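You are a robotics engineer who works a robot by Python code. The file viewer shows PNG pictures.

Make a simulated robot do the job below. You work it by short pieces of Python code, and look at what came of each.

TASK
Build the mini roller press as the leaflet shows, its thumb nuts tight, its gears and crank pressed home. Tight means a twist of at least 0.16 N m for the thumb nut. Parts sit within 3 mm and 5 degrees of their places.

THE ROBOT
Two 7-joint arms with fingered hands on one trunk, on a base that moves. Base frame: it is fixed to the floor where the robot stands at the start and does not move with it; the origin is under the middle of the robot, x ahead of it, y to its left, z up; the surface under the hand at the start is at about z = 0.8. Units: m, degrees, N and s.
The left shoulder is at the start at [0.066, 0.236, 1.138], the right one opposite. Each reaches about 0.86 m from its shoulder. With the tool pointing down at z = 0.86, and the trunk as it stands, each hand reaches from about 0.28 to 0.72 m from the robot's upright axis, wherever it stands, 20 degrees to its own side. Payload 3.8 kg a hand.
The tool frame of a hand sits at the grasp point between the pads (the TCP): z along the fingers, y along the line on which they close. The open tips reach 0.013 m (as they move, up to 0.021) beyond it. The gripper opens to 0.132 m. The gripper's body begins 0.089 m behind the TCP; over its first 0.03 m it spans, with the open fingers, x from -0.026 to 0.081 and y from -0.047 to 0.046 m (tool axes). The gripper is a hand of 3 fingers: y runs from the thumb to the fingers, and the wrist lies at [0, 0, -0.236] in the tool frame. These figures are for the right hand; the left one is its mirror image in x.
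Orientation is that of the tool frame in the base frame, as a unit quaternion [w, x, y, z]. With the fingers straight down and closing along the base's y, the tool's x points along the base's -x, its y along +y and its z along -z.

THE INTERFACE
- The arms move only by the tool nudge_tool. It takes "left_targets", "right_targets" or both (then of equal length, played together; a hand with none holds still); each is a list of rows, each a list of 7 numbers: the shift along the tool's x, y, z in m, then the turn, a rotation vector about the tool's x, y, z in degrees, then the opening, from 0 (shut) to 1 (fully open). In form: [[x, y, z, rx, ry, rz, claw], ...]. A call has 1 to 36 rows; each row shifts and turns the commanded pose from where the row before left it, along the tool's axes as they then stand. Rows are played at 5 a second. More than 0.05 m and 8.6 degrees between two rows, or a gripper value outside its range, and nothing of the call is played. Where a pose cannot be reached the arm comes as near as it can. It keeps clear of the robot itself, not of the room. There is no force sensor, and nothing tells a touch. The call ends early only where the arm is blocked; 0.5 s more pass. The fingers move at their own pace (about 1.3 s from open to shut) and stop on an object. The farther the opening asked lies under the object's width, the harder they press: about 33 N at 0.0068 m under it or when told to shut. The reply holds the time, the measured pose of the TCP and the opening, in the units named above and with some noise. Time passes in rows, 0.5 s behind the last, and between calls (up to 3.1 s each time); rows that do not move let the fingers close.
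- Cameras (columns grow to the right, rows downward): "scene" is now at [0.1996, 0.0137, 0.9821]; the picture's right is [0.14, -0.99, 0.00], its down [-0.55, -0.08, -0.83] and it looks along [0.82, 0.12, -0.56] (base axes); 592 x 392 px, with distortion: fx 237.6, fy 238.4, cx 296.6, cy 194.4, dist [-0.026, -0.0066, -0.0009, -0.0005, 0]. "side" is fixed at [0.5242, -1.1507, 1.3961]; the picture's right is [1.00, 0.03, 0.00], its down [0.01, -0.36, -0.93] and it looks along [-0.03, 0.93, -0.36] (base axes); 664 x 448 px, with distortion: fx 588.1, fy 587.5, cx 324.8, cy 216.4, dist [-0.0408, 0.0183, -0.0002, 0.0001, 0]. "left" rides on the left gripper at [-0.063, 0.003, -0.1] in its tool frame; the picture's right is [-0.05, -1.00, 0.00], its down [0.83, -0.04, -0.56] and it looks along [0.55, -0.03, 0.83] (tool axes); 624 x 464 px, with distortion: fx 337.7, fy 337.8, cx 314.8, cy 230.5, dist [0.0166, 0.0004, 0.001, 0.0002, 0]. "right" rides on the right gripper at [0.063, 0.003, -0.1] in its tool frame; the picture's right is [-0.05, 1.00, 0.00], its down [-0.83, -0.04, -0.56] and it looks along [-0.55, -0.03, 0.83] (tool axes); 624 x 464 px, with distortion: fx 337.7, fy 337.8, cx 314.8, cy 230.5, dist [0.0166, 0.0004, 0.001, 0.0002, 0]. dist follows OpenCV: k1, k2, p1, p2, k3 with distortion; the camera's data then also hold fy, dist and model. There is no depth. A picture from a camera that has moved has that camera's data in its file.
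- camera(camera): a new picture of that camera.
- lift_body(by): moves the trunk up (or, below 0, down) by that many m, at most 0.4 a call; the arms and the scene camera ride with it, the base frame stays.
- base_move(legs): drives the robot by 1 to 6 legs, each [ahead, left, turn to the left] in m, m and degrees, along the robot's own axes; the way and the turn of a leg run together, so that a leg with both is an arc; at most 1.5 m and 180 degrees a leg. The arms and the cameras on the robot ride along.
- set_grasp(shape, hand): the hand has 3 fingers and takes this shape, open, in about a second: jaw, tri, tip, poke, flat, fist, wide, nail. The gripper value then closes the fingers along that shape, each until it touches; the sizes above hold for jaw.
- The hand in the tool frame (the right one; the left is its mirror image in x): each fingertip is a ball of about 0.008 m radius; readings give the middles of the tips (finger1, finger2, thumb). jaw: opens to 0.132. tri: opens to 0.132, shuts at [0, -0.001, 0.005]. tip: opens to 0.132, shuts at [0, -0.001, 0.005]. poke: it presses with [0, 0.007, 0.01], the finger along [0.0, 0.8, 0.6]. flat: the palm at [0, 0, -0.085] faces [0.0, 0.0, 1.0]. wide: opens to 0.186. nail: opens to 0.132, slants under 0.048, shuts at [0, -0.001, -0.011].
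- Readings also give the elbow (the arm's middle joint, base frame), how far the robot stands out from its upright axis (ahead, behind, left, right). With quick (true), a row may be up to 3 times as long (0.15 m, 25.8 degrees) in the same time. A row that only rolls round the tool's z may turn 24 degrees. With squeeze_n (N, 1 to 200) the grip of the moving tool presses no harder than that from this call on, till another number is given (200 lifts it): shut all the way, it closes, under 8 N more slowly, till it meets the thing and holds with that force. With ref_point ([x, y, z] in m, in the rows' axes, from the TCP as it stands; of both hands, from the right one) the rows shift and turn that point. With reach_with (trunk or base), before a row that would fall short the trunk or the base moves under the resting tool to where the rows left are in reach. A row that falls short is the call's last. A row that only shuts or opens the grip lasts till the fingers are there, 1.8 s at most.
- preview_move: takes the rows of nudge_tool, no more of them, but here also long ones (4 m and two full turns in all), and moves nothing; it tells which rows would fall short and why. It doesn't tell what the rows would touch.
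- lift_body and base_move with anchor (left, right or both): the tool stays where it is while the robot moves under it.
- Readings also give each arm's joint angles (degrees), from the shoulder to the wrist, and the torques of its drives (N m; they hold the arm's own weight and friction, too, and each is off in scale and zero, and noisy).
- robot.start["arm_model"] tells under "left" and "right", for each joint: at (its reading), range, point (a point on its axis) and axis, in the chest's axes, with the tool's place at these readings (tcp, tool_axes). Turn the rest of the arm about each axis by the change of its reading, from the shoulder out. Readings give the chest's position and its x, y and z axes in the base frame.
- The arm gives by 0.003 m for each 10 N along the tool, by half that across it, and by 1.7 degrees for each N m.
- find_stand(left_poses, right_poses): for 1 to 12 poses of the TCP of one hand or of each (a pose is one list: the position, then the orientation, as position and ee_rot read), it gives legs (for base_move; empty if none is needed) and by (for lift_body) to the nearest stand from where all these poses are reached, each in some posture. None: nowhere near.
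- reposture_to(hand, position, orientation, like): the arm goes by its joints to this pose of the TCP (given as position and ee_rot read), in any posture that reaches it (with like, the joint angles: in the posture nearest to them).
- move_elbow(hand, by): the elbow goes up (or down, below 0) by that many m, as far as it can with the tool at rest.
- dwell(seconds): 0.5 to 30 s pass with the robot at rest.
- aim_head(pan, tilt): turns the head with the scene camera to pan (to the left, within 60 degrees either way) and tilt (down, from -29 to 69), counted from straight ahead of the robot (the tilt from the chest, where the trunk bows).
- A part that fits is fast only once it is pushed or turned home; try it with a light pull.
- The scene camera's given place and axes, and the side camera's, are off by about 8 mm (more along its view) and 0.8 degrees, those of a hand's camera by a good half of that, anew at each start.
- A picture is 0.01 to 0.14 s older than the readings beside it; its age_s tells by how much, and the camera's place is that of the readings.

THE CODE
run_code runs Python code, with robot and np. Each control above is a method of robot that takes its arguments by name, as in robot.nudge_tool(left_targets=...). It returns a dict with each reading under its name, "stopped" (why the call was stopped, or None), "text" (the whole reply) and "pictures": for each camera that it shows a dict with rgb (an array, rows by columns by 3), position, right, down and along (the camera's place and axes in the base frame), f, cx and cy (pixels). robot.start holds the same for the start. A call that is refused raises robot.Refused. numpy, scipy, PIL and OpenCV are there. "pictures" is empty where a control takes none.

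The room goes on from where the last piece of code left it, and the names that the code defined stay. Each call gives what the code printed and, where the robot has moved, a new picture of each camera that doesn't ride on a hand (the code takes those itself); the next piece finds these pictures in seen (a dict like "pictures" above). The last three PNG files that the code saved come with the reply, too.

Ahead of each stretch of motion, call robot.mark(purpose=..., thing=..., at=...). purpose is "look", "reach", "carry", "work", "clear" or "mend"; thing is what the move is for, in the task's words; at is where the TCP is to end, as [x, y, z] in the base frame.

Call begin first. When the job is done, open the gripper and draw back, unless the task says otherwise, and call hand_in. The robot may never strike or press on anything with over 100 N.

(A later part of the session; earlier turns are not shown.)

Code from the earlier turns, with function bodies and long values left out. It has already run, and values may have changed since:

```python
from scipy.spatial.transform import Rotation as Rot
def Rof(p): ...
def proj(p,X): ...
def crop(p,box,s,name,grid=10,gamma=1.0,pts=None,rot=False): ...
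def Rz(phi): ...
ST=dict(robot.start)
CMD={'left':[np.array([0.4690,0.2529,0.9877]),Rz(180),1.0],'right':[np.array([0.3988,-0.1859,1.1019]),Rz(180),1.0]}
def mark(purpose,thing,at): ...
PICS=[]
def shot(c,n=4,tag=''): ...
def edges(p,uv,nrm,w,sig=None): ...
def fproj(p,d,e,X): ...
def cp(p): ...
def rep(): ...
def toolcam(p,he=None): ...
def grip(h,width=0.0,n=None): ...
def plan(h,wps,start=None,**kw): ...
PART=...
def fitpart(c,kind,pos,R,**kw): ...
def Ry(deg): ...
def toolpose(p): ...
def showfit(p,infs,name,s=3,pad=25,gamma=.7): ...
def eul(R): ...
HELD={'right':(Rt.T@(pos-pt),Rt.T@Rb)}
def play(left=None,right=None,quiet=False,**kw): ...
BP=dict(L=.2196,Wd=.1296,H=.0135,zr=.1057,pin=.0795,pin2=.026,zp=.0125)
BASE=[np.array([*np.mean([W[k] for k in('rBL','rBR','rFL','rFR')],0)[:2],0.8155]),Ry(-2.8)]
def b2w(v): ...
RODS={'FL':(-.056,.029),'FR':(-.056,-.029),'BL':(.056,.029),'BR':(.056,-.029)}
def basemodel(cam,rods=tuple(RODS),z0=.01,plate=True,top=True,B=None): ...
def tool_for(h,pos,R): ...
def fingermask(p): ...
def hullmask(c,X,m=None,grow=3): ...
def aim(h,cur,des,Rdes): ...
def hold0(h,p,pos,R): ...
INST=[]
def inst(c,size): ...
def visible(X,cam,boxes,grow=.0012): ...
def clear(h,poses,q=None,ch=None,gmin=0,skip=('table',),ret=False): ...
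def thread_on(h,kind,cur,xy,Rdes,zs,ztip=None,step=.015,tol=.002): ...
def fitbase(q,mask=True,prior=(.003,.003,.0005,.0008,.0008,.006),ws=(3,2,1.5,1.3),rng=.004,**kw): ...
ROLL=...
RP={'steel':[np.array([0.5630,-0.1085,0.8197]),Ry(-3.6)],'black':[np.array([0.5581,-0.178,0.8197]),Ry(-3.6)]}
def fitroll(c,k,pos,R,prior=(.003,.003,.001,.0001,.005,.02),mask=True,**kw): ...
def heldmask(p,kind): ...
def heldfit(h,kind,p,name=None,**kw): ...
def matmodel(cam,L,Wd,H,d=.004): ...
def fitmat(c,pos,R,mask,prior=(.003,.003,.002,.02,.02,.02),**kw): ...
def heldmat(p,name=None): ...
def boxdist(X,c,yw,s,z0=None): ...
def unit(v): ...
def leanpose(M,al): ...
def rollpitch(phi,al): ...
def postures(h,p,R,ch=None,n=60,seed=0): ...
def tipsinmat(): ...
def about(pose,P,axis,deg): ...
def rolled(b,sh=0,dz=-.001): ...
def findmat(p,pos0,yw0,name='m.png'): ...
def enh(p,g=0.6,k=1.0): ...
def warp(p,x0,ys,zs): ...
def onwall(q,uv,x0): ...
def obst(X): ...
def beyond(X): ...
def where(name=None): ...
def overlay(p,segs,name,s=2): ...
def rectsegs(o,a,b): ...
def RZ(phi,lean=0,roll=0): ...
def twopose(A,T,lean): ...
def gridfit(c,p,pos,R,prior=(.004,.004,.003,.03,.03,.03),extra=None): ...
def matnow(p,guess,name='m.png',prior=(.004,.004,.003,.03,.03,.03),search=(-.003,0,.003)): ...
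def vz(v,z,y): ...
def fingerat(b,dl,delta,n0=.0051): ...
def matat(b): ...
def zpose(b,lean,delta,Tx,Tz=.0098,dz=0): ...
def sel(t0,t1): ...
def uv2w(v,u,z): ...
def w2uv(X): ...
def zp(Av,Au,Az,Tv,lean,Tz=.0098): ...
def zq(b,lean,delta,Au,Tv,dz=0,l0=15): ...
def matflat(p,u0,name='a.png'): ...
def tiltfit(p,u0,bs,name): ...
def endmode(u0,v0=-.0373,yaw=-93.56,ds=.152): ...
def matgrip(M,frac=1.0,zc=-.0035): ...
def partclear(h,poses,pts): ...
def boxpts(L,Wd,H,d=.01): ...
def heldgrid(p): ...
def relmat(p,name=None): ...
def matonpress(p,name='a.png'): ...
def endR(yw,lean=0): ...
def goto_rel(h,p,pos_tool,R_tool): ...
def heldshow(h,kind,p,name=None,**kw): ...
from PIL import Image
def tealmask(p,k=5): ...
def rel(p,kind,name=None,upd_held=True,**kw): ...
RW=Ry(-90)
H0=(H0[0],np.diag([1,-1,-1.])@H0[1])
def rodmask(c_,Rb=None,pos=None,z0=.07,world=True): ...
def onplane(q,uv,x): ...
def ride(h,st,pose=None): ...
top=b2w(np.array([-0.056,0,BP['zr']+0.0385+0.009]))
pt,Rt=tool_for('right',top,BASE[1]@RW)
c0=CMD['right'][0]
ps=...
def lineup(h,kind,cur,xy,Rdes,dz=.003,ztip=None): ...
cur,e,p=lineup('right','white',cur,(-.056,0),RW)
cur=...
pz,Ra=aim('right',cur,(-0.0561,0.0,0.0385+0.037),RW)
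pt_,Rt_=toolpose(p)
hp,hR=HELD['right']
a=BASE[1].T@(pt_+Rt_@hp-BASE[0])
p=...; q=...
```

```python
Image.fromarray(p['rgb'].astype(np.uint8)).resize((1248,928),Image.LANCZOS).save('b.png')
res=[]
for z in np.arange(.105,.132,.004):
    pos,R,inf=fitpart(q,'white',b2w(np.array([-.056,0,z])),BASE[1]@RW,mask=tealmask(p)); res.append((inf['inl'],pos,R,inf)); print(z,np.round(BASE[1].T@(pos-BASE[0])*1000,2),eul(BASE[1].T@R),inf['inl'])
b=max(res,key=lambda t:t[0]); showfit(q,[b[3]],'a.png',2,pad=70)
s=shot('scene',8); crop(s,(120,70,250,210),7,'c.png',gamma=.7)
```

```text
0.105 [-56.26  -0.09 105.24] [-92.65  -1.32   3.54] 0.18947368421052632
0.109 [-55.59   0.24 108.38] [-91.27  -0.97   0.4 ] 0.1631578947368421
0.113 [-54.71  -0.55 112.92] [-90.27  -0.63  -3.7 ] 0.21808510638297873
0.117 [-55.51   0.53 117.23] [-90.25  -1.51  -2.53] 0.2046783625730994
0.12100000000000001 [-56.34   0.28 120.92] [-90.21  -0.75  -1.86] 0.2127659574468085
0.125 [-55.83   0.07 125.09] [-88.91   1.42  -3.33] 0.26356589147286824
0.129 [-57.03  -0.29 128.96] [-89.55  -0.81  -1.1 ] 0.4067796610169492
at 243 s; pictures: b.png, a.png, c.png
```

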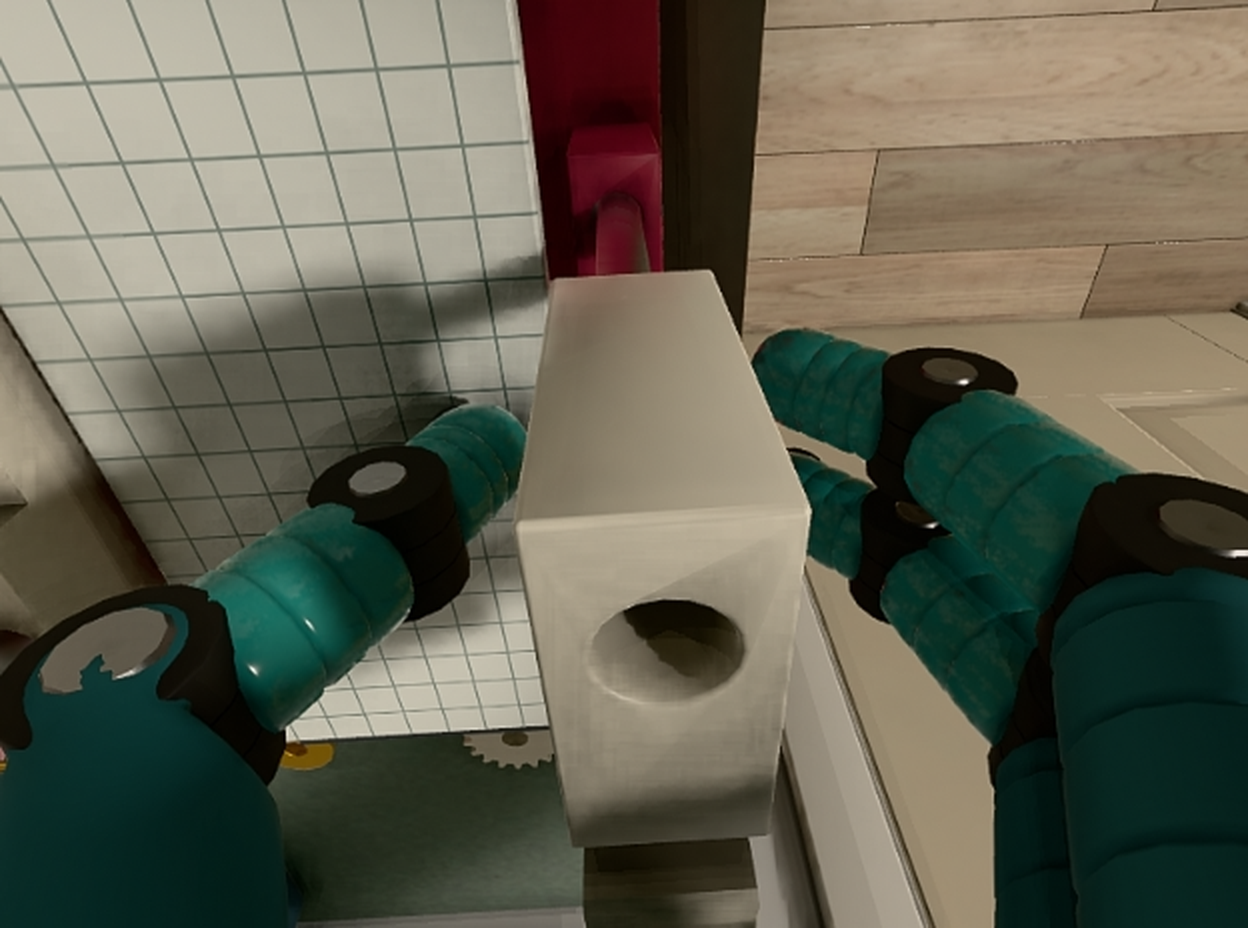

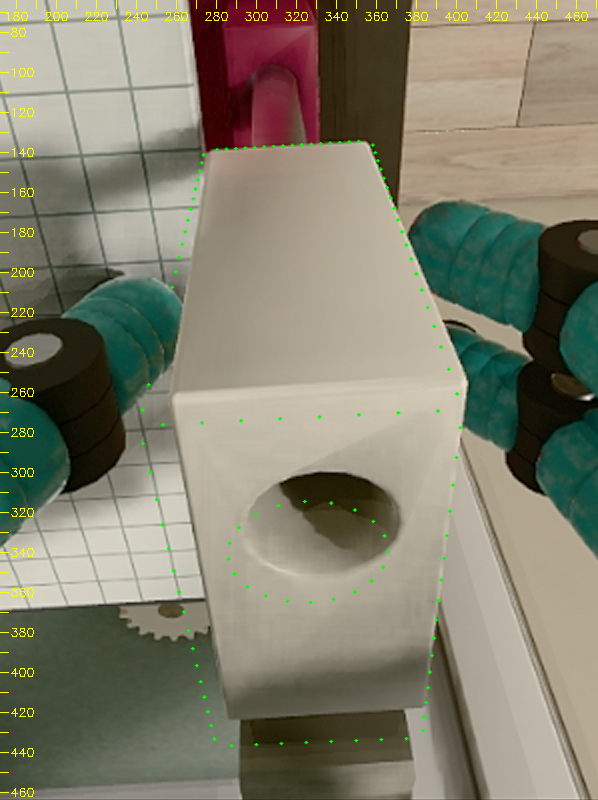

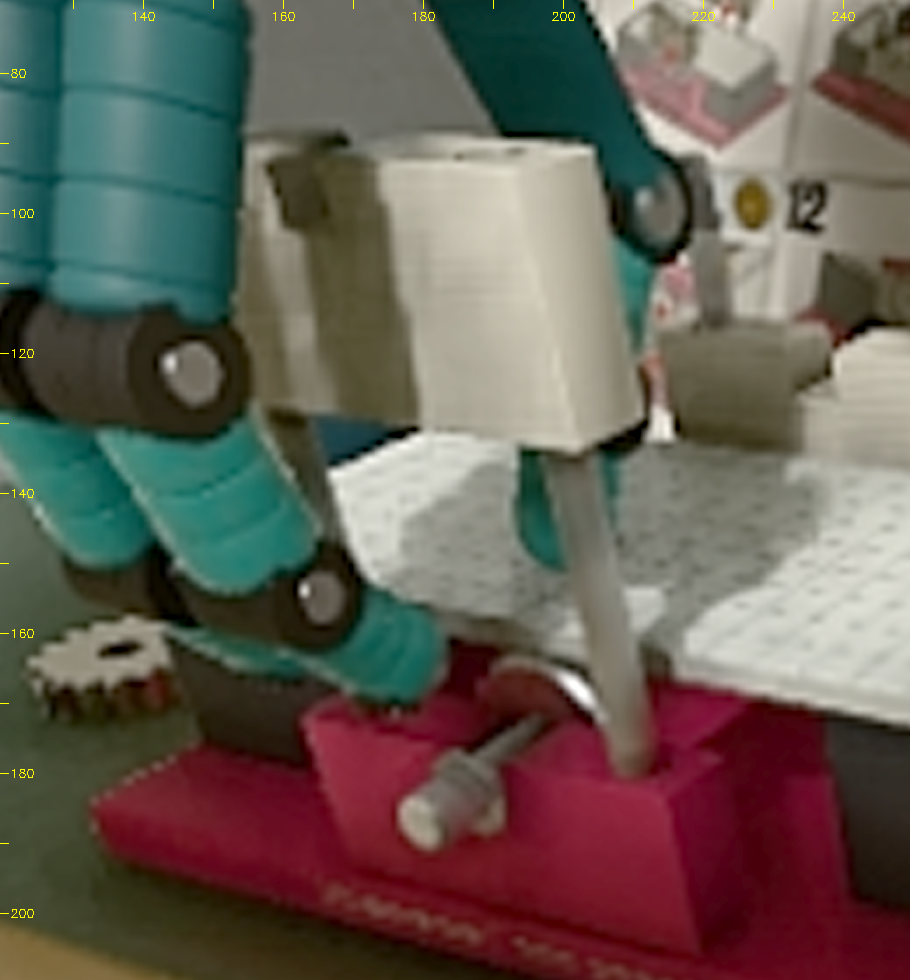

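```python
from scipy.optimize import least_squares
def pnp(q,Xl,uv,pos,R,prior=(.01,.01,.02,.2,.2,.2)):
    Xl=np.array(Xl,float); uv=np.array(uv,float)
    f=lambda x: np.r_[(proj(q,pos+x[:3]+Xl@(Rot.from_rotvec(x[3:]).as_matrix()@R).T)-uv).ravel(),x/np.array(prior)]
    r=least_squares(f,np.zeros(6),x_scale=np.array(prior)); x=r.x; print('pnp res',np.round(r.fun[:-6],1))
    return pos+x[:3],Rot.from_rotvec(x[3:]).as_matrix()@R
L2=.0398
Xl=[(L2,.008,0),(L2,-.008,0),(L2,.008,-.0385),(L2,-.008,-.0385),(.006,.008,0),(.006,-.008,0)]
uv=[(259,260),(405,255.5),(276.5,139.5),(355.5,135),(285,422.5),(385,417.5)]
pos,R=pnp(q,Xl,uv,b2w(np.array([-.056,0,.128])),BASE[1]@RW)
pos,R,inf=fitpart(q,'white',pos,R,mask=tealmask(p)); showfit(q,[inf],'a.png',2,pad=70)
a=BASE[1].T@(pos-BASE[0]); Ra=BASE[1].T@R; print('top',a*1000,'bottom',(a-Ra[:,2]*.0385)*1000,eul(Ra),inf['inl'])
pr,Rr,i2=fitpart(q,'red',b2w(np.array([-.056,0,.032])),BASE[1]@RW,mask=hullmask(q,pos+boxpts(.0796,.016,.0385)@R.T,tealmask(p)),prior=(.003,.003,.0005,.001,.001,.003)); print('red',BASE[1].T@(pr-BASE[0])*1000,i2['inl'])
pb,Rb,i3=fitbase(q,hullmask(q,pos+boxpts(.0796,.016,.0385)@R.T,fingermask(p))); print('base',pb,eul(Rb),i3['inl'],i3['n'])
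a=Rb.T@(pos-pb); Ra=Rb.T@R; print('top',a*1000,'bottom',(a-Ra[:,2]*.0385)*1000,eul(Ra))
showfit(q,[i2,i3],'b.png',4,pad=30)
# rod profile from an earlier close picture
crop(PICS[127],(190,220,270,350),8,'c.png',gamma=.8)
```

```text
pnp res [-1.1  1.8  1.3 -1.9  0.5  0.3  0.7  0.7  0.5  0.2 -1.6 -0.7]
top [-57.7614   0.2238 126.7172] bottom [-57.4976   0.1039  88.2183] [-90.07  -0.18   0.39] 0.7073170731707317
red [-56.411   -1.0031  31.9222] 0.7021276595744681
base [0.4487 0.1776 0.8162] [-2.68  0.   -0.  ] 0.9 20
top [-56.9815   0.9822 126.7046] bottom [-56.717    0.8625  88.2057] [-90.04  -0.18   0.39]
at 243 s; pictures: a.png, b.png, c.png
```

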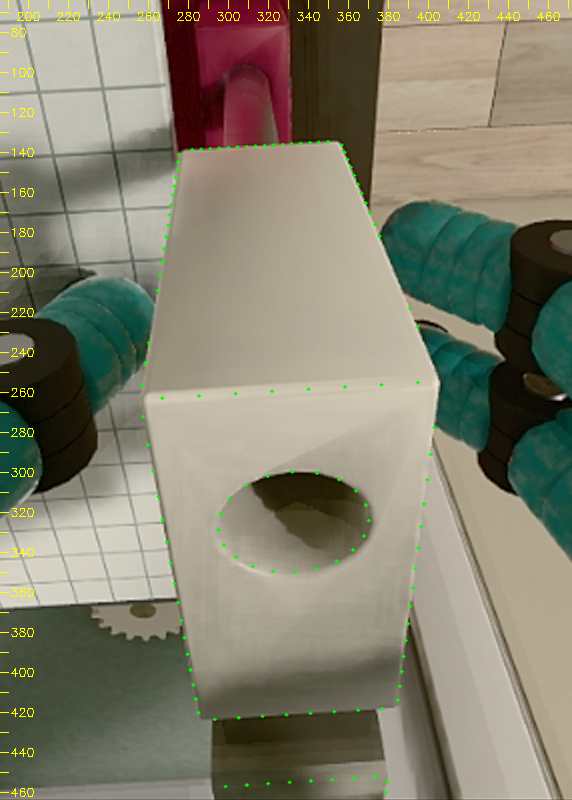

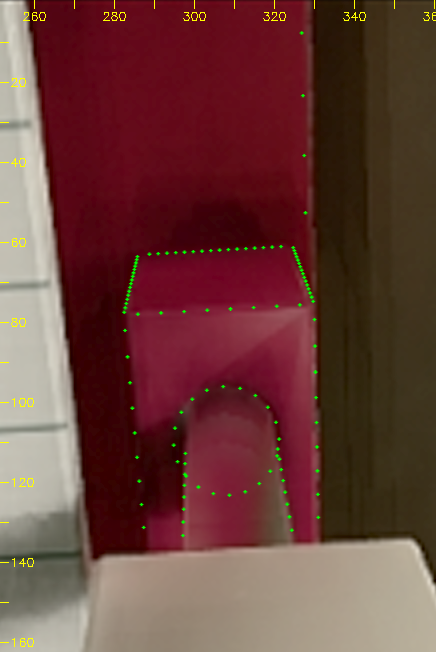

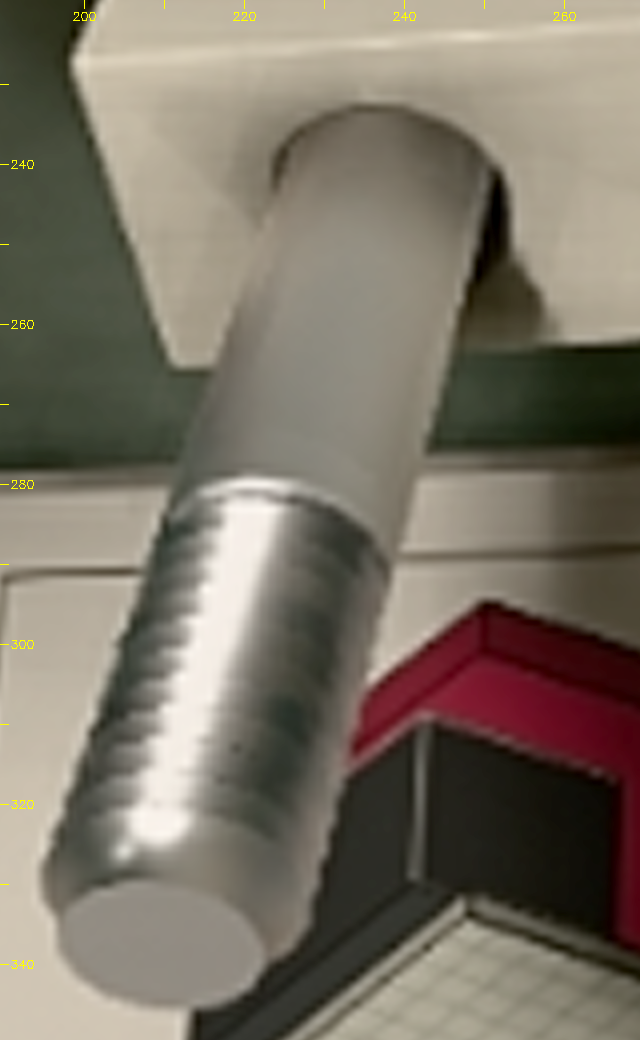

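```python
mark('mend','white block',CMD['right'][0]+[0,0,.052])
# hand so that a gripped block is centred on the rods
Hw=(np.array([-0.0001,-0.00043,-0.0095]),np.diag([1,-1,-1.])@Rot.from_euler('ZYX',[-.3,-.4,1.5],degrees=True).as_matrix())
HELD['right']=Hw
pt,Rt=tool_for('right',pb+Rb@np.array([-.0561,0.0006,.1267]),Rb@RW)
pc,Rc=goto_rel('right',p,pt,Rt); print(pc-CMD['right'][0],eul(Rc),eul(CMD['right'][1]))
play(right=plan('right',[(pc,Rc)],step=.02))
p=shot('right'); q=cp(p)
pos2,R2,inf=fitpart(q,'white',pos,R,mask=tealmask(p)); hold0('right',p,pos2,R2); print('block in tool',HELD['right'][0]*1000)
cur=rel(p,'white','a.png')
```

```text
[0.0004 0.0004 0.0521] [-92.3    0.19 178.76] [-92.47   0.28 178.37]
right t 244.2 pos [0.3937 0.1813 0.9332] err mm [ 3.8 -0.9  0.1] rot err [ 0.1   0.06 -0.3 ] w 0.0359 q [112.7, 8.4, -69.2, 71.5, 89.9, -93.8, -80.3] elb [0.4034, -0.1203, 1.1513] tq [14.35, 6.62, 4.87, 0.79, -0.19, 0.02, 0.07]
block in tool [ -0.0511   0.7325 -10.5851]
held [ -0.05   0.73 -10.6 ] [-0.22 -0.26  1.71] inl 0.88
base [0.4489 0.178  0.8162] [-2.76  0.    0.  ] inl 0.59 n 34 | part top [-56.04   1.36 128.93] bottom [-55.71   1.34  90.43] [-90.04  -0.02   0.49]
at 244 s; pictures: scene, side, a.png
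```

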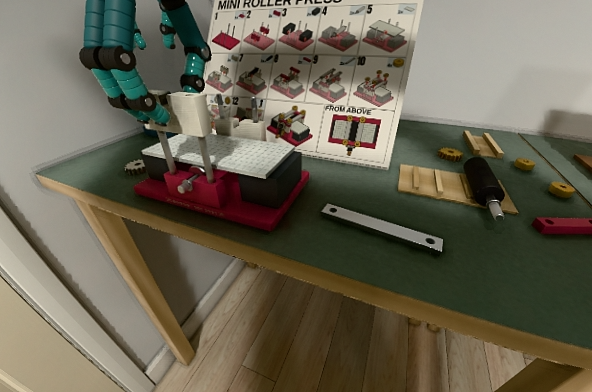

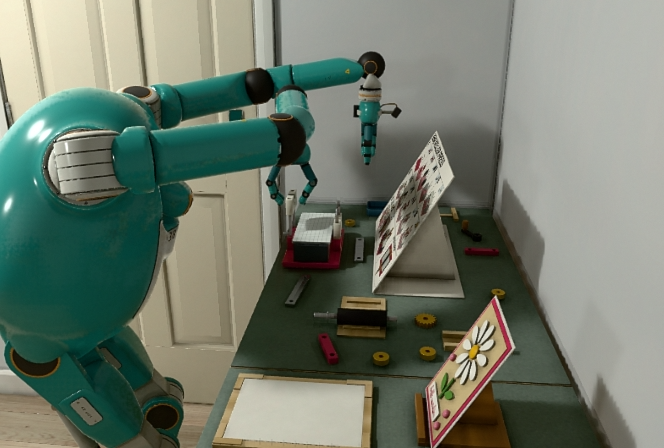

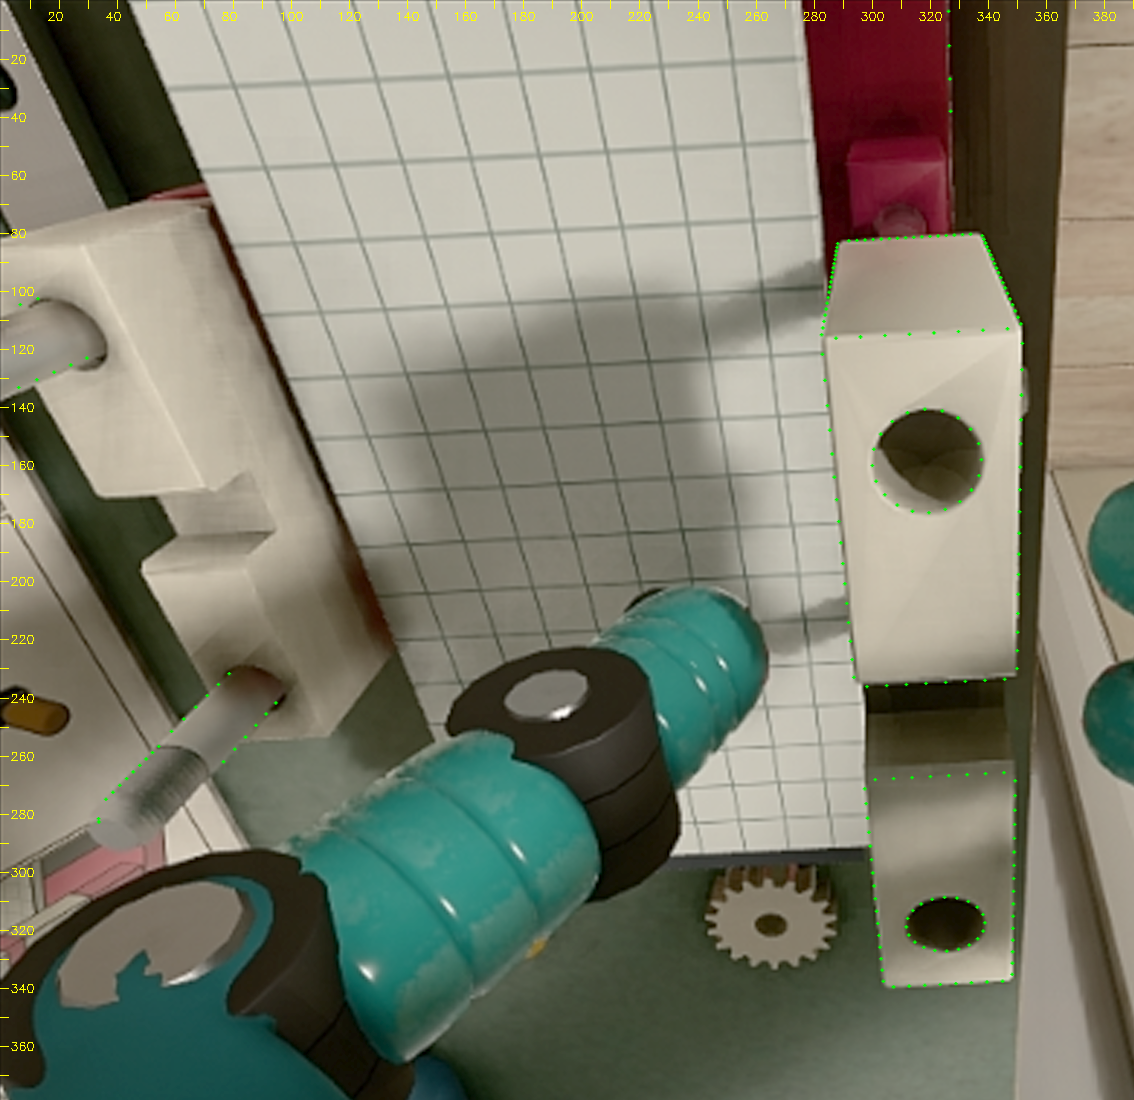

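```python
MATP=[np.array([.0004,-.0001,.0478]),Ry(-90)]
def boxmask(q,lo,hi,m,pose=None):
    pose=pose or BASE
    C=np.array([[x,y,z] for x in(lo[0],hi[0]) for y in(lo[1],hi[1]) for z in(lo[2],hi[2])]); X=pose[0]+C@pose[1].T
    if ((X-q['position'])@q['along']).min()<.015: return m
    return hullmask(q,X,m,grow=4)
def occl(p,q,extra=None):
    m=fingermask(p).copy() if extra is None else extra.copy()
    for lo,hi in INST:
        if hi[2]>.0495: m=boxmask(q,[lo[0],lo[1],max(lo[2],.048)],hi,m)
    for c in RODS.values(): m=boxmask(q,[c[0]-.004,c[1]-.004,.048],[c[0]+.004,c[1]+.004,.105],m)
    return m
def matpose(p,extra=None,start=None):
    q=cp(p); m=occl(p,q,extra); B=start or BASE
    mp,mR,inf=gridfit(q,p,B[0]+B[1]@MATP[0],B[1]@MATP[1],extra=m); return q,mp,mR,inf
data=[]
for i in(122,123,124,127,131,132,133,135,137):
    P=PICS[i]; q_=cp(P); ex=fingermask(P)
    if i in(122,123,124): hp=np.array([-.0002,.0037,-.0046]); hR=H0[1]
    elif i in(131,132,133): hp,hR=Hw
    elif i==137: hp,hR=HELD['right']
    if i==135: ex=hullmask(q_,pos+boxpts(.0796,.016,.0385)@R.T,ex)
    elif i!=127: ex=hullmask(toolcam(P),hp+boxpts(.0796,.016,.0385)@hR.T,ex)
    sv=list(INST)
    if i<125: INST[:]=sv[:-1]
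    q_,mp,mR,inf=matpose(P,ex)
    Rb=mR@MATP[1].T; pb_=mp-Rb@MATP[0]; cam=Rb.T@(q_['position']-pb_); X,T=basemodel(cam); ok=visible(X,cam,INST); INST[:]=sv
    print(i,inf['n'],round(inf['med'],2),pb_,eul(Rb),ok.sum())
    data.append((i,q_,mp,mR,X[ok],T[ok],ex))
def joint(data,ws=(4,3,2,1.5,1.3),prior=np.array([.002,.002,.0015,.01,.01,.01])):
    x=np.zeros(6); z6=np.zeros(6)
    def Wd_(x,d,X):
        Rb=d[3]@MATP[1].T; pb_=d[2]-Rb@MATP[0]; return pb_+(x[:3]+X@Rot.from_rotvec(x[3:]).as_matrix().T)@Rb.T
    for w in ws:
        E=[]
        for d in data:
            c=d[1]; X,T=d[4],d[5]; uv=fproj(c,z6,z6,Wd_(x,d,X)); dd=fproj(c,z6,z6,Wd_(x,d,X+T*1e-4))-uv; dd/=np.linalg.norm(dd,axis=1,keepdims=True); n=np.c_[dd[:,1],-dd[:,0]]
            Y=(Wd_(x,d,X)-c['position'])@Rof(c); ok=(uv[:,0]>3)&(uv[:,1]>3)&(uv[:,0]<620)&(uv[:,1]<460)&(Y[:,2]>.02)&(np.hypot(Y[:,0],Y[:,1])<1.7*Y[:,2]); ok[ok]=d[6][np.round(uv[ok,1]).astype(int),np.round(uv[ok,0]).astype(int)]==0
            off,s=edges(c,uv,n,w); ok&=s>5; E.append((X[ok],(uv+off[:,None]*n)[ok],n[ok],np.clip(s[ok]/20,0,1)))
        f=lambda x:np.r_[np.concatenate([((fproj(d[1],z6,z6,Wd_(x,d,e[0]))-e[1])*e[2]).sum(1)*e[3] for d,e in zip(data,E)]),x/prior]
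        x=least_squares(f,x,loss='cauchy',f_scale=max(.5,w/3),x_scale=prior).x
    for d,e in zip(data,E):
        r=((fproj(d[1],z6,z6,Wd_(x,d,e[0]))-e[1])*e[2]).sum(1); print(d[0],len(r),'med %.2f'%np.median(np.abs(r)))
    return x
x=joint(data); print(x[:3]*1000,np.degrees(x[3:]))
```

```text
122 308 0.23 [0.4498 0.1792 0.8163] [-2.63 -0.04  0.09] 322
123 336 0.21 [0.4496 0.18   0.8162] [-2.65  0.01  0.09] 320
124 346 0.22 [0.4484 0.1792 0.8161] [-2.7  -0.07  0.05] 318
127 349 0.19 [0.4497 0.1804 0.8165] [-2.63  0.01  0.03] 242
131 345 0.21 [0.4488 0.1791 0.8162] [-2.66  0.05  0.  ] 251
132 350 0.21 [0.4501 0.1777 0.8166] [-2.69 -0.12 -0.06] 251
133 338 0.21 [0.4493 0.1794 0.8157] [-2.63  0.01 -0.11] 250
135 275 0.2 [0.4489 0.1778 0.815 ] [-2.72 -0.06 -0.01] 248
137 355 0.23 [0.4502 0.1789 0.8167] [-2.72 -0.14  0.02] 250
122 138 med 0.27
123 98 med 0.22
124 79 med 0.23
127 83 med 0.23
131 93 med 0.35
132 73 med 0.31
133 58 med 0.25
135 19 med 0.24
137 29 med 0.69
[ 0.1546 -0.06    0.3553] [-0.0706 -0.1664 -0.1654]
at 244 s; pictures: none, as the robot has not moved
```

```python
dR=Rot.from_rotvec(x[3:]).as_matrix(); MATP=[dR.T@(MATP[0]-x[:3]),dR.T@MATP[1]]; print(MATP[0]*1000,eul(MATP[1]))
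def presspose(p,extra=None,start=None):
    q,mp,mR,inf=matpose(p,extra,start); Rb=mR@MATP[1].T; return mp-Rb@MATP[0],Rb,inf
def rel(p,kind,name=None,upd_held=True,**kw):
    h=p['cam']
    if upd_held: i1=heldfit(h,kind,p,mask=tealmask(p)) if kind not in ROLL else heldfit(h,kind,p)
    q=cp(p); pos,Rb,inf=presspose(p,heldmask(p,kind)); pt,Rt=toolpose(p); hp,hR=HELD[h]
    a=Rb.T@(pt+Rt@hp-pos); Ra=Rb.T@Rt@hR; H=PART[kind]['H']
    print('base',pos,eul(Rb),'med %.2f n %d'%(inf['med'],inf['n']),'| part top',np.round(a*1000,2),'bottom',np.round((a-Ra[:,2]*H)*1000,2),eul(Ra))
    if name:
        cam=Rb.T@(q['position']-pos); X,T=basemodel(cam,plate=False); X=X[visible(X,cam,INST)]; uv=proj(q,pos+X@Rb.T); uv=uv[(uv[:,0]>0)&(uv[:,0]<624)&(uv[:,1]>0)&(uv[:,1]<464)]
        showfit(q,[dict(uv=np.vstack([uv,inf['uv']]))]+([i1] if upd_held else []),name,2,pad=40)
    return a,Ra,pos,Rb
keep=HELD['right']
for i in(132,133):
    HELD['right']=Hw; rel(PICS[i],'white')
pb_,Rb_,_=presspose(PICS[135],data[7][6]); a=Rb_.T@(pos-pb_); Ra=Rb_.T@R; print('135 top',a*1000,'bottom',(a-Ra[:,2]*.0385)*1000,eul(Ra))
HELD['right']=keep; cur=rel(PICS[137],'white','a.png')
```

```text
[ 0.3833 -0.0976 47.4437] [-89.83   0.07  -0.17]
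held [-0.11 -0.43 -9.47] [-0.3  -0.4   1.47] inl 0.88
base [0.4503 0.1776 0.817 ] [-2.86 -0.29 -0.14] med 0.21 n 350 | part top [-55.96   0.17 147.13] bottom [-56.12   0.41 108.63] [-89.93   0.36  -0.24]
held [-0.08 -0.43 -9.54] [-0.3  -0.43  1.68] inl 0.88
base [0.4495 0.1793 0.816 ] [-2.79 -0.17 -0.19] med 0.22 n 339 | part top [-55.56  -0.64 135.36] bottom [-55.37  -0.73  96.86] [-89.88  -0.14   0.28]
135 top [-56.8612   0.4886 127.7926] bottom [-56.7446   0.4234  89.2928] [-89.84  -0.1    0.17]
held [ -0.05   0.73 -10.6 ] [-0.22 -0.26  1.71] inl 0.88
base [0.4503 0.1789 0.8171] [-2.88 -0.31 -0.05] med 0.23 n 355 | part top [-56.71   0.19 128.36] bottom [-56.59   0.21  89.86] [-89.91   0.03   0.18]
at 244 s; pictures: a.png
```

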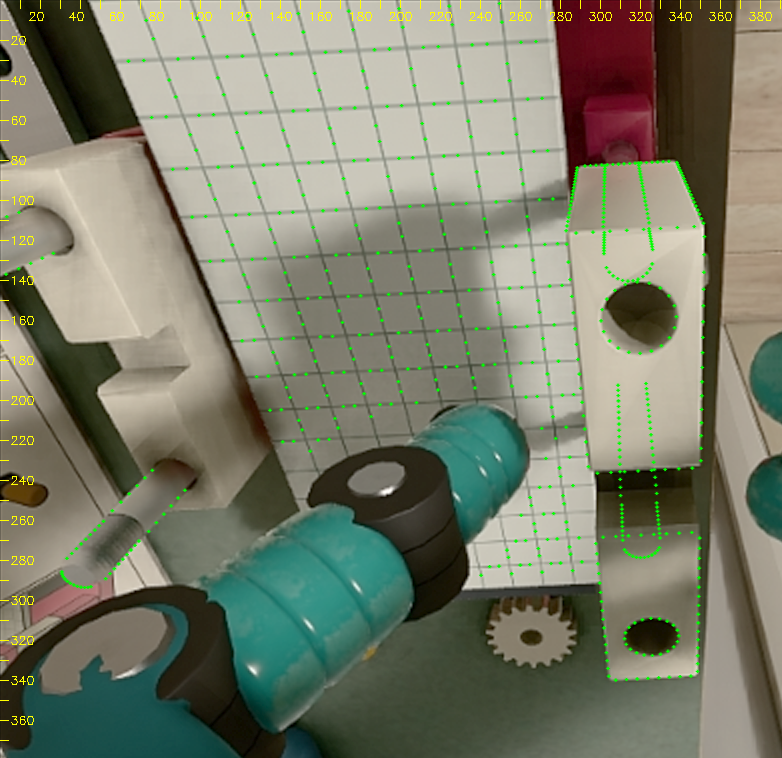

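```python
grip('right',0,15)
p=shot('right')
if ST['right_width']>.008:
    cur=rel(p,'white','a.png')
else:
    Image.fromarray(p['rgb'].astype(np.uint8)).save('a.png')
```

```text
width 0.0132 tips [[0.0125, 0.0123, 0.0052], [-0.0123, 0.0136, 0.0045], [0.0003, -0.0134, 0.0043]]
held [  0.17   0.31 -10.58] [ 0.75 -0.2   2.26] inl 0.86
base [0.4501 0.1788 0.8171] [-2.88 -0.22 -0.1 ] med 0.20 n 329 | part top [-56.38  -0.08 127.99] bottom [-55.82   0.05  89.49] [-88.96   0.17   0.83]
at 246 s; pictures: scene, side, a.png
```

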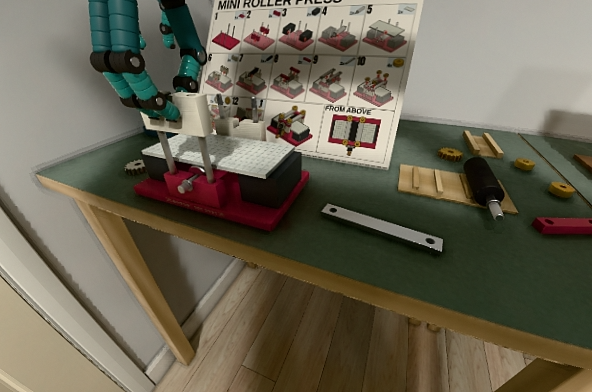

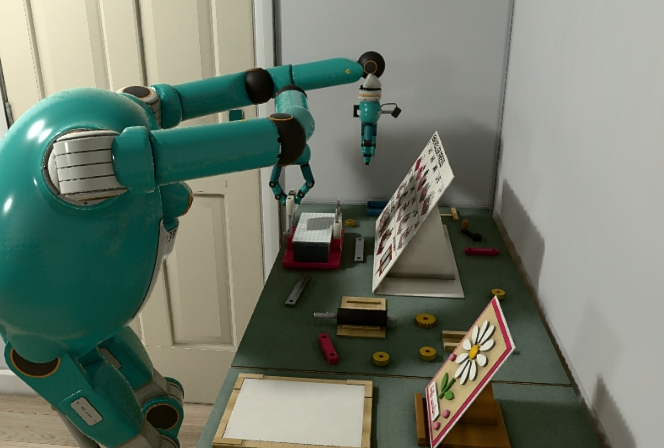

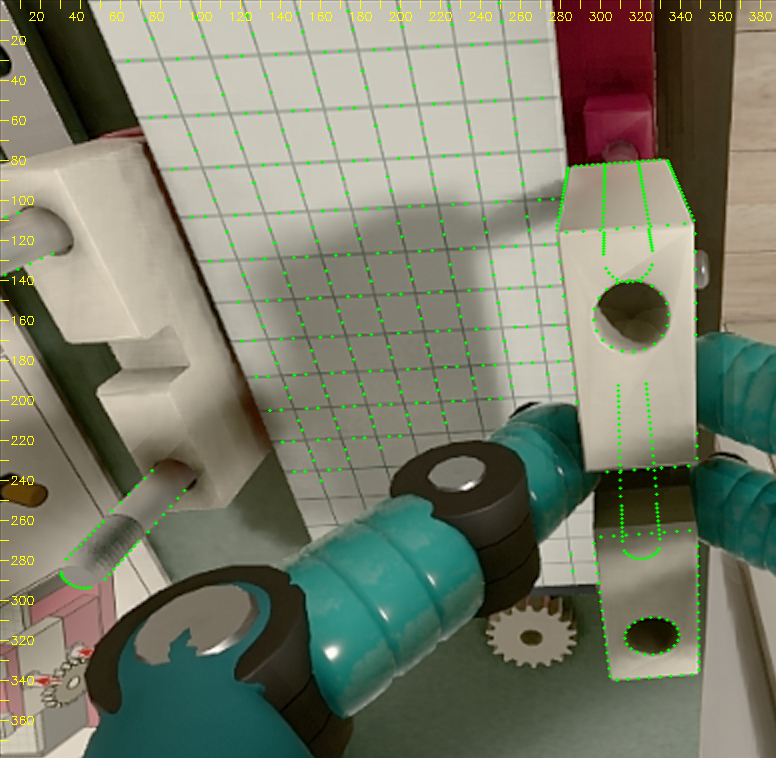

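```python
mark('mend','white block',CMD['right'][0]+[0,0,-.052])
H=.0385; g=CMD['right'][2]
p1,R1=aim('right',cur,(-.056,0,cur[0][2]+.001),RW)
ps=[(p1,R1,g)]+[(p1+[0,0,-d],R1,g) for d in(.0015,.003,.0055,.008)]
h0=HELD['right']; play(right=ps); p=shot('right'); cur=rel(p,'white','a.png'); print('slip',(HELD['right'][0]-h0[0])*1000)
```

```text
right t 247.0 pos [0.392  0.1818 0.9278] err mm [ 1.8 -0.4  1.7] rot err [ 0.33  0.27 -0.15] w 0.0126 q [111.8, 8.2, -69.1, 70.8, 90.0, -93.4, -80.0] elb [0.4058, -0.1192, 1.1428] tq [13.48, 6.71, 5.16, 1.46, -0.23, 0.27, 0.09]
held [  0.07   0.24 -10.55] [ 1.   -0.77  2.21] inl 0.88
base [0.4497 0.1779 0.8173] [-2.75 -0.1  -0.24] med 0.24 n 326 | part top [-56.31   0.4  121.51] bottom [-56.51   0.2   83.01] [-89.66  -0.3   -0.3 ]
slip [-0.1076 -0.072   0.0331]
at 247 s; pictures: scene, side, a.png
```

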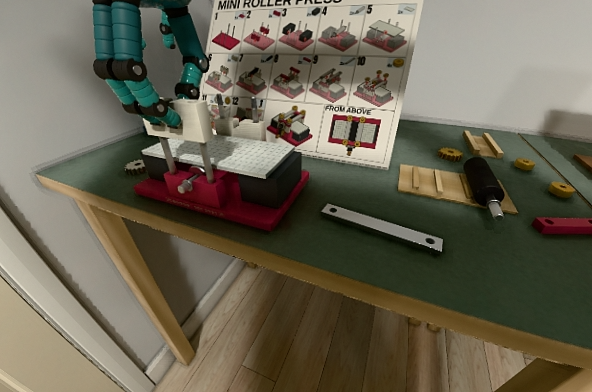

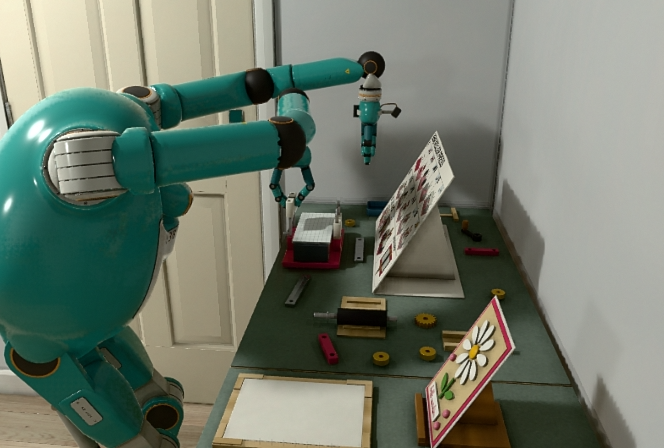

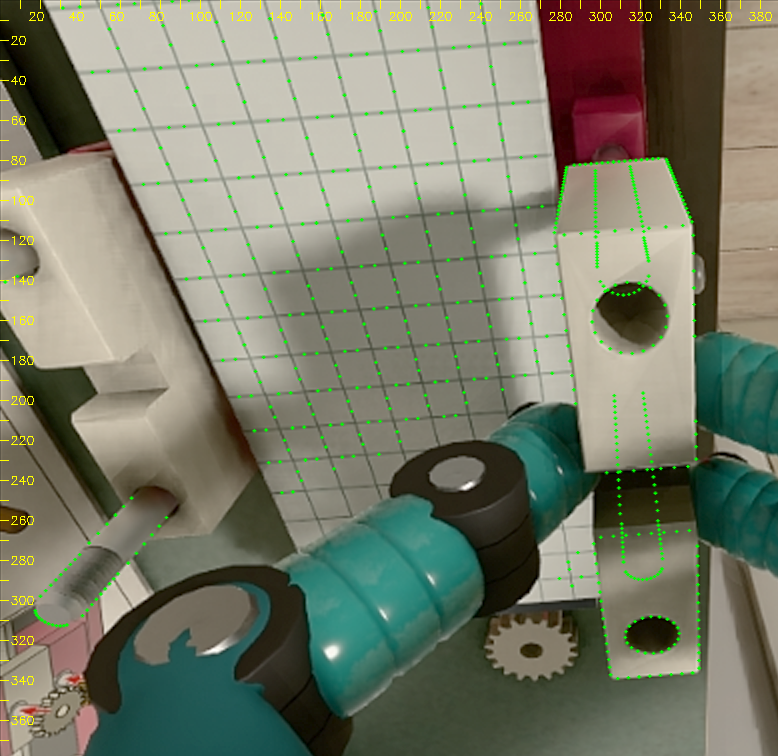

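```python
mark('carry','white block',CMD['right'][0]+[0,0,-.045])
pz,Ra=aim('right',cur,(-0.056,0.0,0.0385+0.038),RW); pz[:2]=(pz[:2]+CMD['right'][0][:2])/2
play(right=plan('right',[(pz,Ra)],step=.011))
h0=HELD['right']; p=shot('right'); cur=rel(p,'white','a.png'); print('slip',(HELD['right'][0]-h0[0])*1000)
```

```text
right t 249.0 pos [0.3915 0.1814 0.8835] err mm [ 1.1 -0.6  2.4] rot err [ 0.26  0.18 -0.3 ] w 0.0126 q [107.7, 7.3, -71.9, 71.4, 86.2, -89.9, -79.4] elb [0.4056, -0.1211, 1.1199] tq [13.72, 5.4, 5.14, 1.24, -0.28, 0.06, 0.04]
held [  0.22   0.24 -10.41] [1.14 0.05 2.15] inl 0.85
base [0.4503 0.1778 0.8181] [-2.78 -0.23 -0.2 ] med 0.20 n 290 | part top [-56.38  -0.2   76.54] bottom [-56.34   0.28  38.04] [-90.03   0.71   0.06]
slip [ 0.1496 -0.0042  0.1389]
at 249 s; pictures: scene, side, a.png
```

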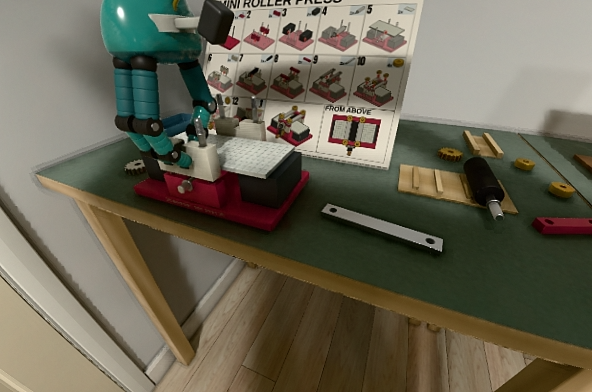

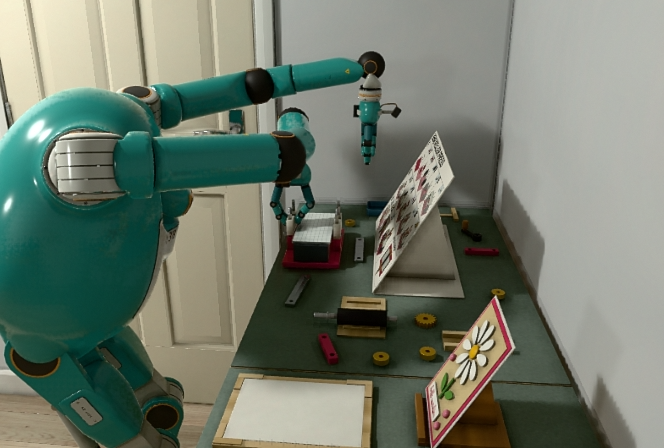

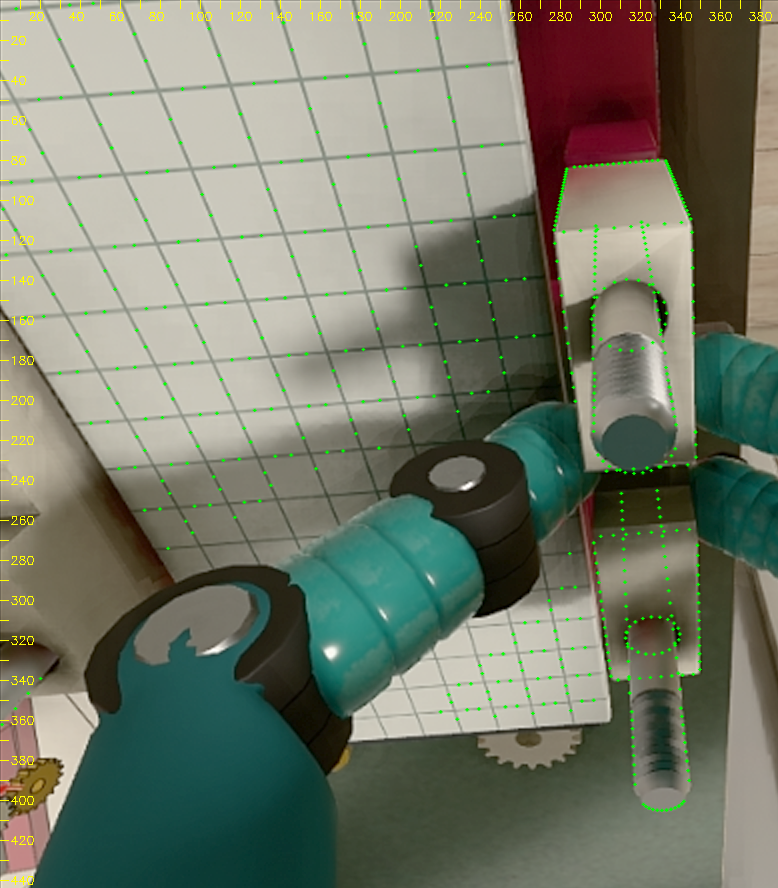

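```python
mark('clear','white block',CMD['right'][0]+[0,0,.06])
grip('right',0.034,15)
p=shot('right'); q=cp(p); pb,Rb,_=presspose(p,heldmask(p,'white'))
pos,R,inf=fitpart(q,'white',pb+Rb@np.array([-.056,0,.0705]),Rb@RW,mask=tealmask(p)); a=Rb.T@(pos-pb); print(np.round(a*1000,2),eul(Rb.T@R),inf['inl']); showfit(q,[inf],'a.png',2,pad=70)
print(RP['black'], ROLL)
if abs(a[2]-.0705)<.0012 and inf['inl']>.5:
    inst((-0.056,0,0.0512),(0.016,0.0796,0.0385))
    rp=RP['black'][0] if isinstance(RP['black'],(tuple,list)) else RP['black']
    c0=CMD['right'][0]
    ps=plan('right',[(c0+[0,0,.072],None,None),((0.47,0.0,0.94),Rz(-135),0.06),((.557,-.165,.885),Rz(176.4),None),((.557,-.177,.868),Rz(176.4),None)],step=.04,blend=.025)
    clear('right',ps)
```

```text
width 0.033 tips [[0.0117, 0.0248, 0.0056], [-0.012, 0.024, 0.005], [0.0001, -0.0264, 0.0041]]
[-56.18  -0.38  70.13] [-89.62   0.26  -0.13] 0.8105263157894737
[array([ 0.5581, -0.178 ,  0.8197]), array([[ 0.998 ,  0.0628,  0.    ],
       [-0.0628,  0.998 , -0.    ],
       [-0.    ,  0.    ,  1.    ]])] {'steel': {'R': 0.0159, 'Lb': 0.0938, 'rs': 0.005, 'xb': 0.0667, 'xc': 0.065, 'xf': 0.0775}, 'black': {'R': 0.0158, 'Lb': 0.0938, 'rs': 0.005, 'xb': 0.0667, 'xc': 0.065, 'xf': 0.0928}}
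right n 16 ikerr 0.0001 q end [ 88.  63. -66. 100.  86. -88. -19.] elbow [ 0.414 -0.439  1.118] {'hand-rods': (12, 3)}
at 250 s; pictures: scene, side, a.png
```

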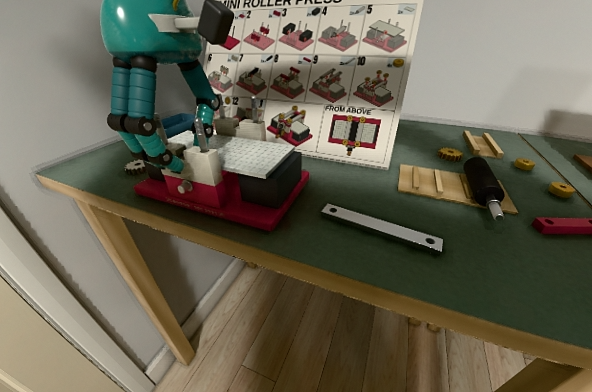

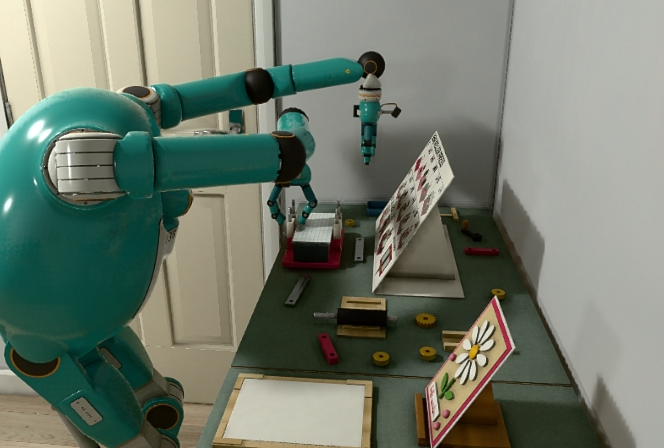

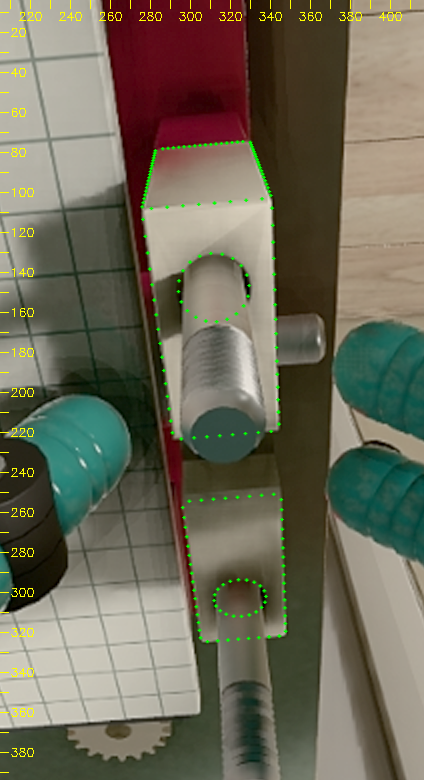

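```python
mark('reach','black roller',(.558,-.178,.824))
play(right=ps)
p=shot('right'); q=cp(p)
pos,R,inf=fitroll(q,'black',*RP['black'],mask=fingermask(p)); print(pos,eul(R),inf['inl']); showfit(q,[inf],'a.png',3,pad=50)
```

```text
right t 253.9 pos [ 0.5582 -0.1777  0.8679] err mm [ 1.2 -0.7 -0.1] rot err [-0.11  0.23 -0.3 ] w 0.0592 q [87.8, 63.1, -65.6, 99.7, 86.6, -87.8, -19.6] elb [0.4125, -0.4377, 1.1192] tq [12.3, 8.82, 5.56, 1.49, -0.18, 0.14, -0.01]
[ 0.5569 -0.1774  0.8209] [-3.63  0.07 -0.  ] 0.9493670886075949
at 254 s; pictures: scene, side, a.png
```

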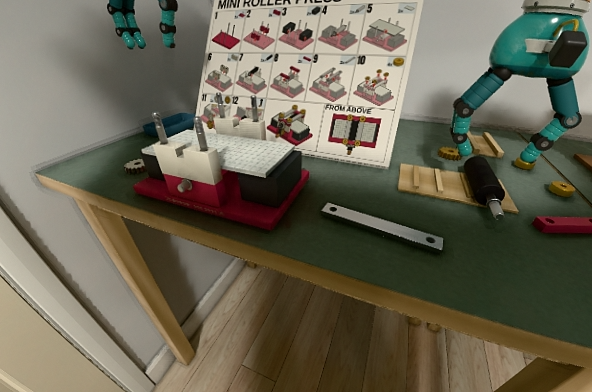

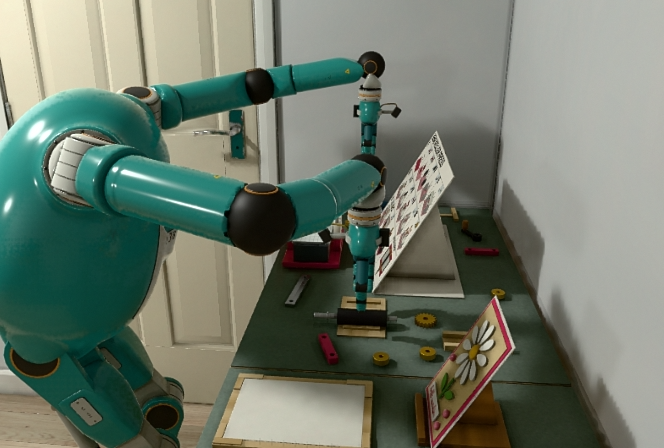

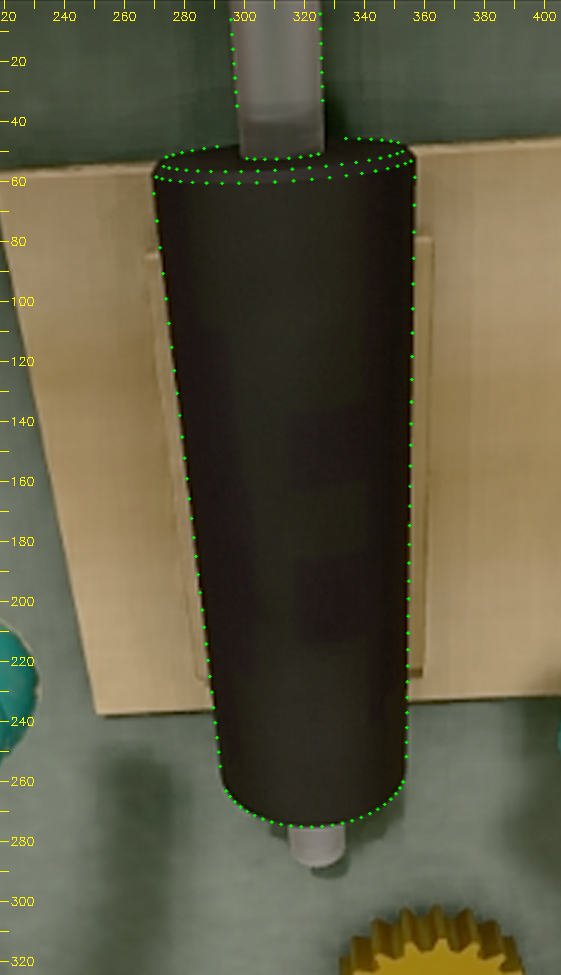

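```python
Rt=Rz(180+eul(R)[0]); pc,Rc=goto_rel('right',p,np.array([pos[0],pos[1],0.8242])+Rt@[0.0,0.0005,0],Rt)
play(right=plan('right',[(pc,Rc,.052)],step=.02))
grip('right',0,22)
p2=shot('right'); hold0('right',p2,pos,R); heldfit('right','black',p2,'a.png',mask=fingermask(p2))
```

```text
right t 255.2 pos [ 0.5576 -0.1775  0.824 ] err mm [ 0.4 -1.1 -0.6] rot err [ 0.07  0.37 -0.57] w 0.0518 q [84.6, 61.2, -68.4, 98.0, 83.3, -83.2, -20.1] elb [0.4132, -0.4381, 1.0979] tq [12.67, 8.14, 5.1, 1.49, -0.24, 0.14, 0.12]
width 0.028 tips [[0.0118, 0.0201, 0.0053], [-0.012, 0.0208, 0.0053], [-0.0007, -0.024, 0.0039]]
held [ 0.63 -0.71  3.1 ] [ 0.34 -0.57 -0.02] inl 0.71
at 257 s; pictures: scene, side, a.png
```

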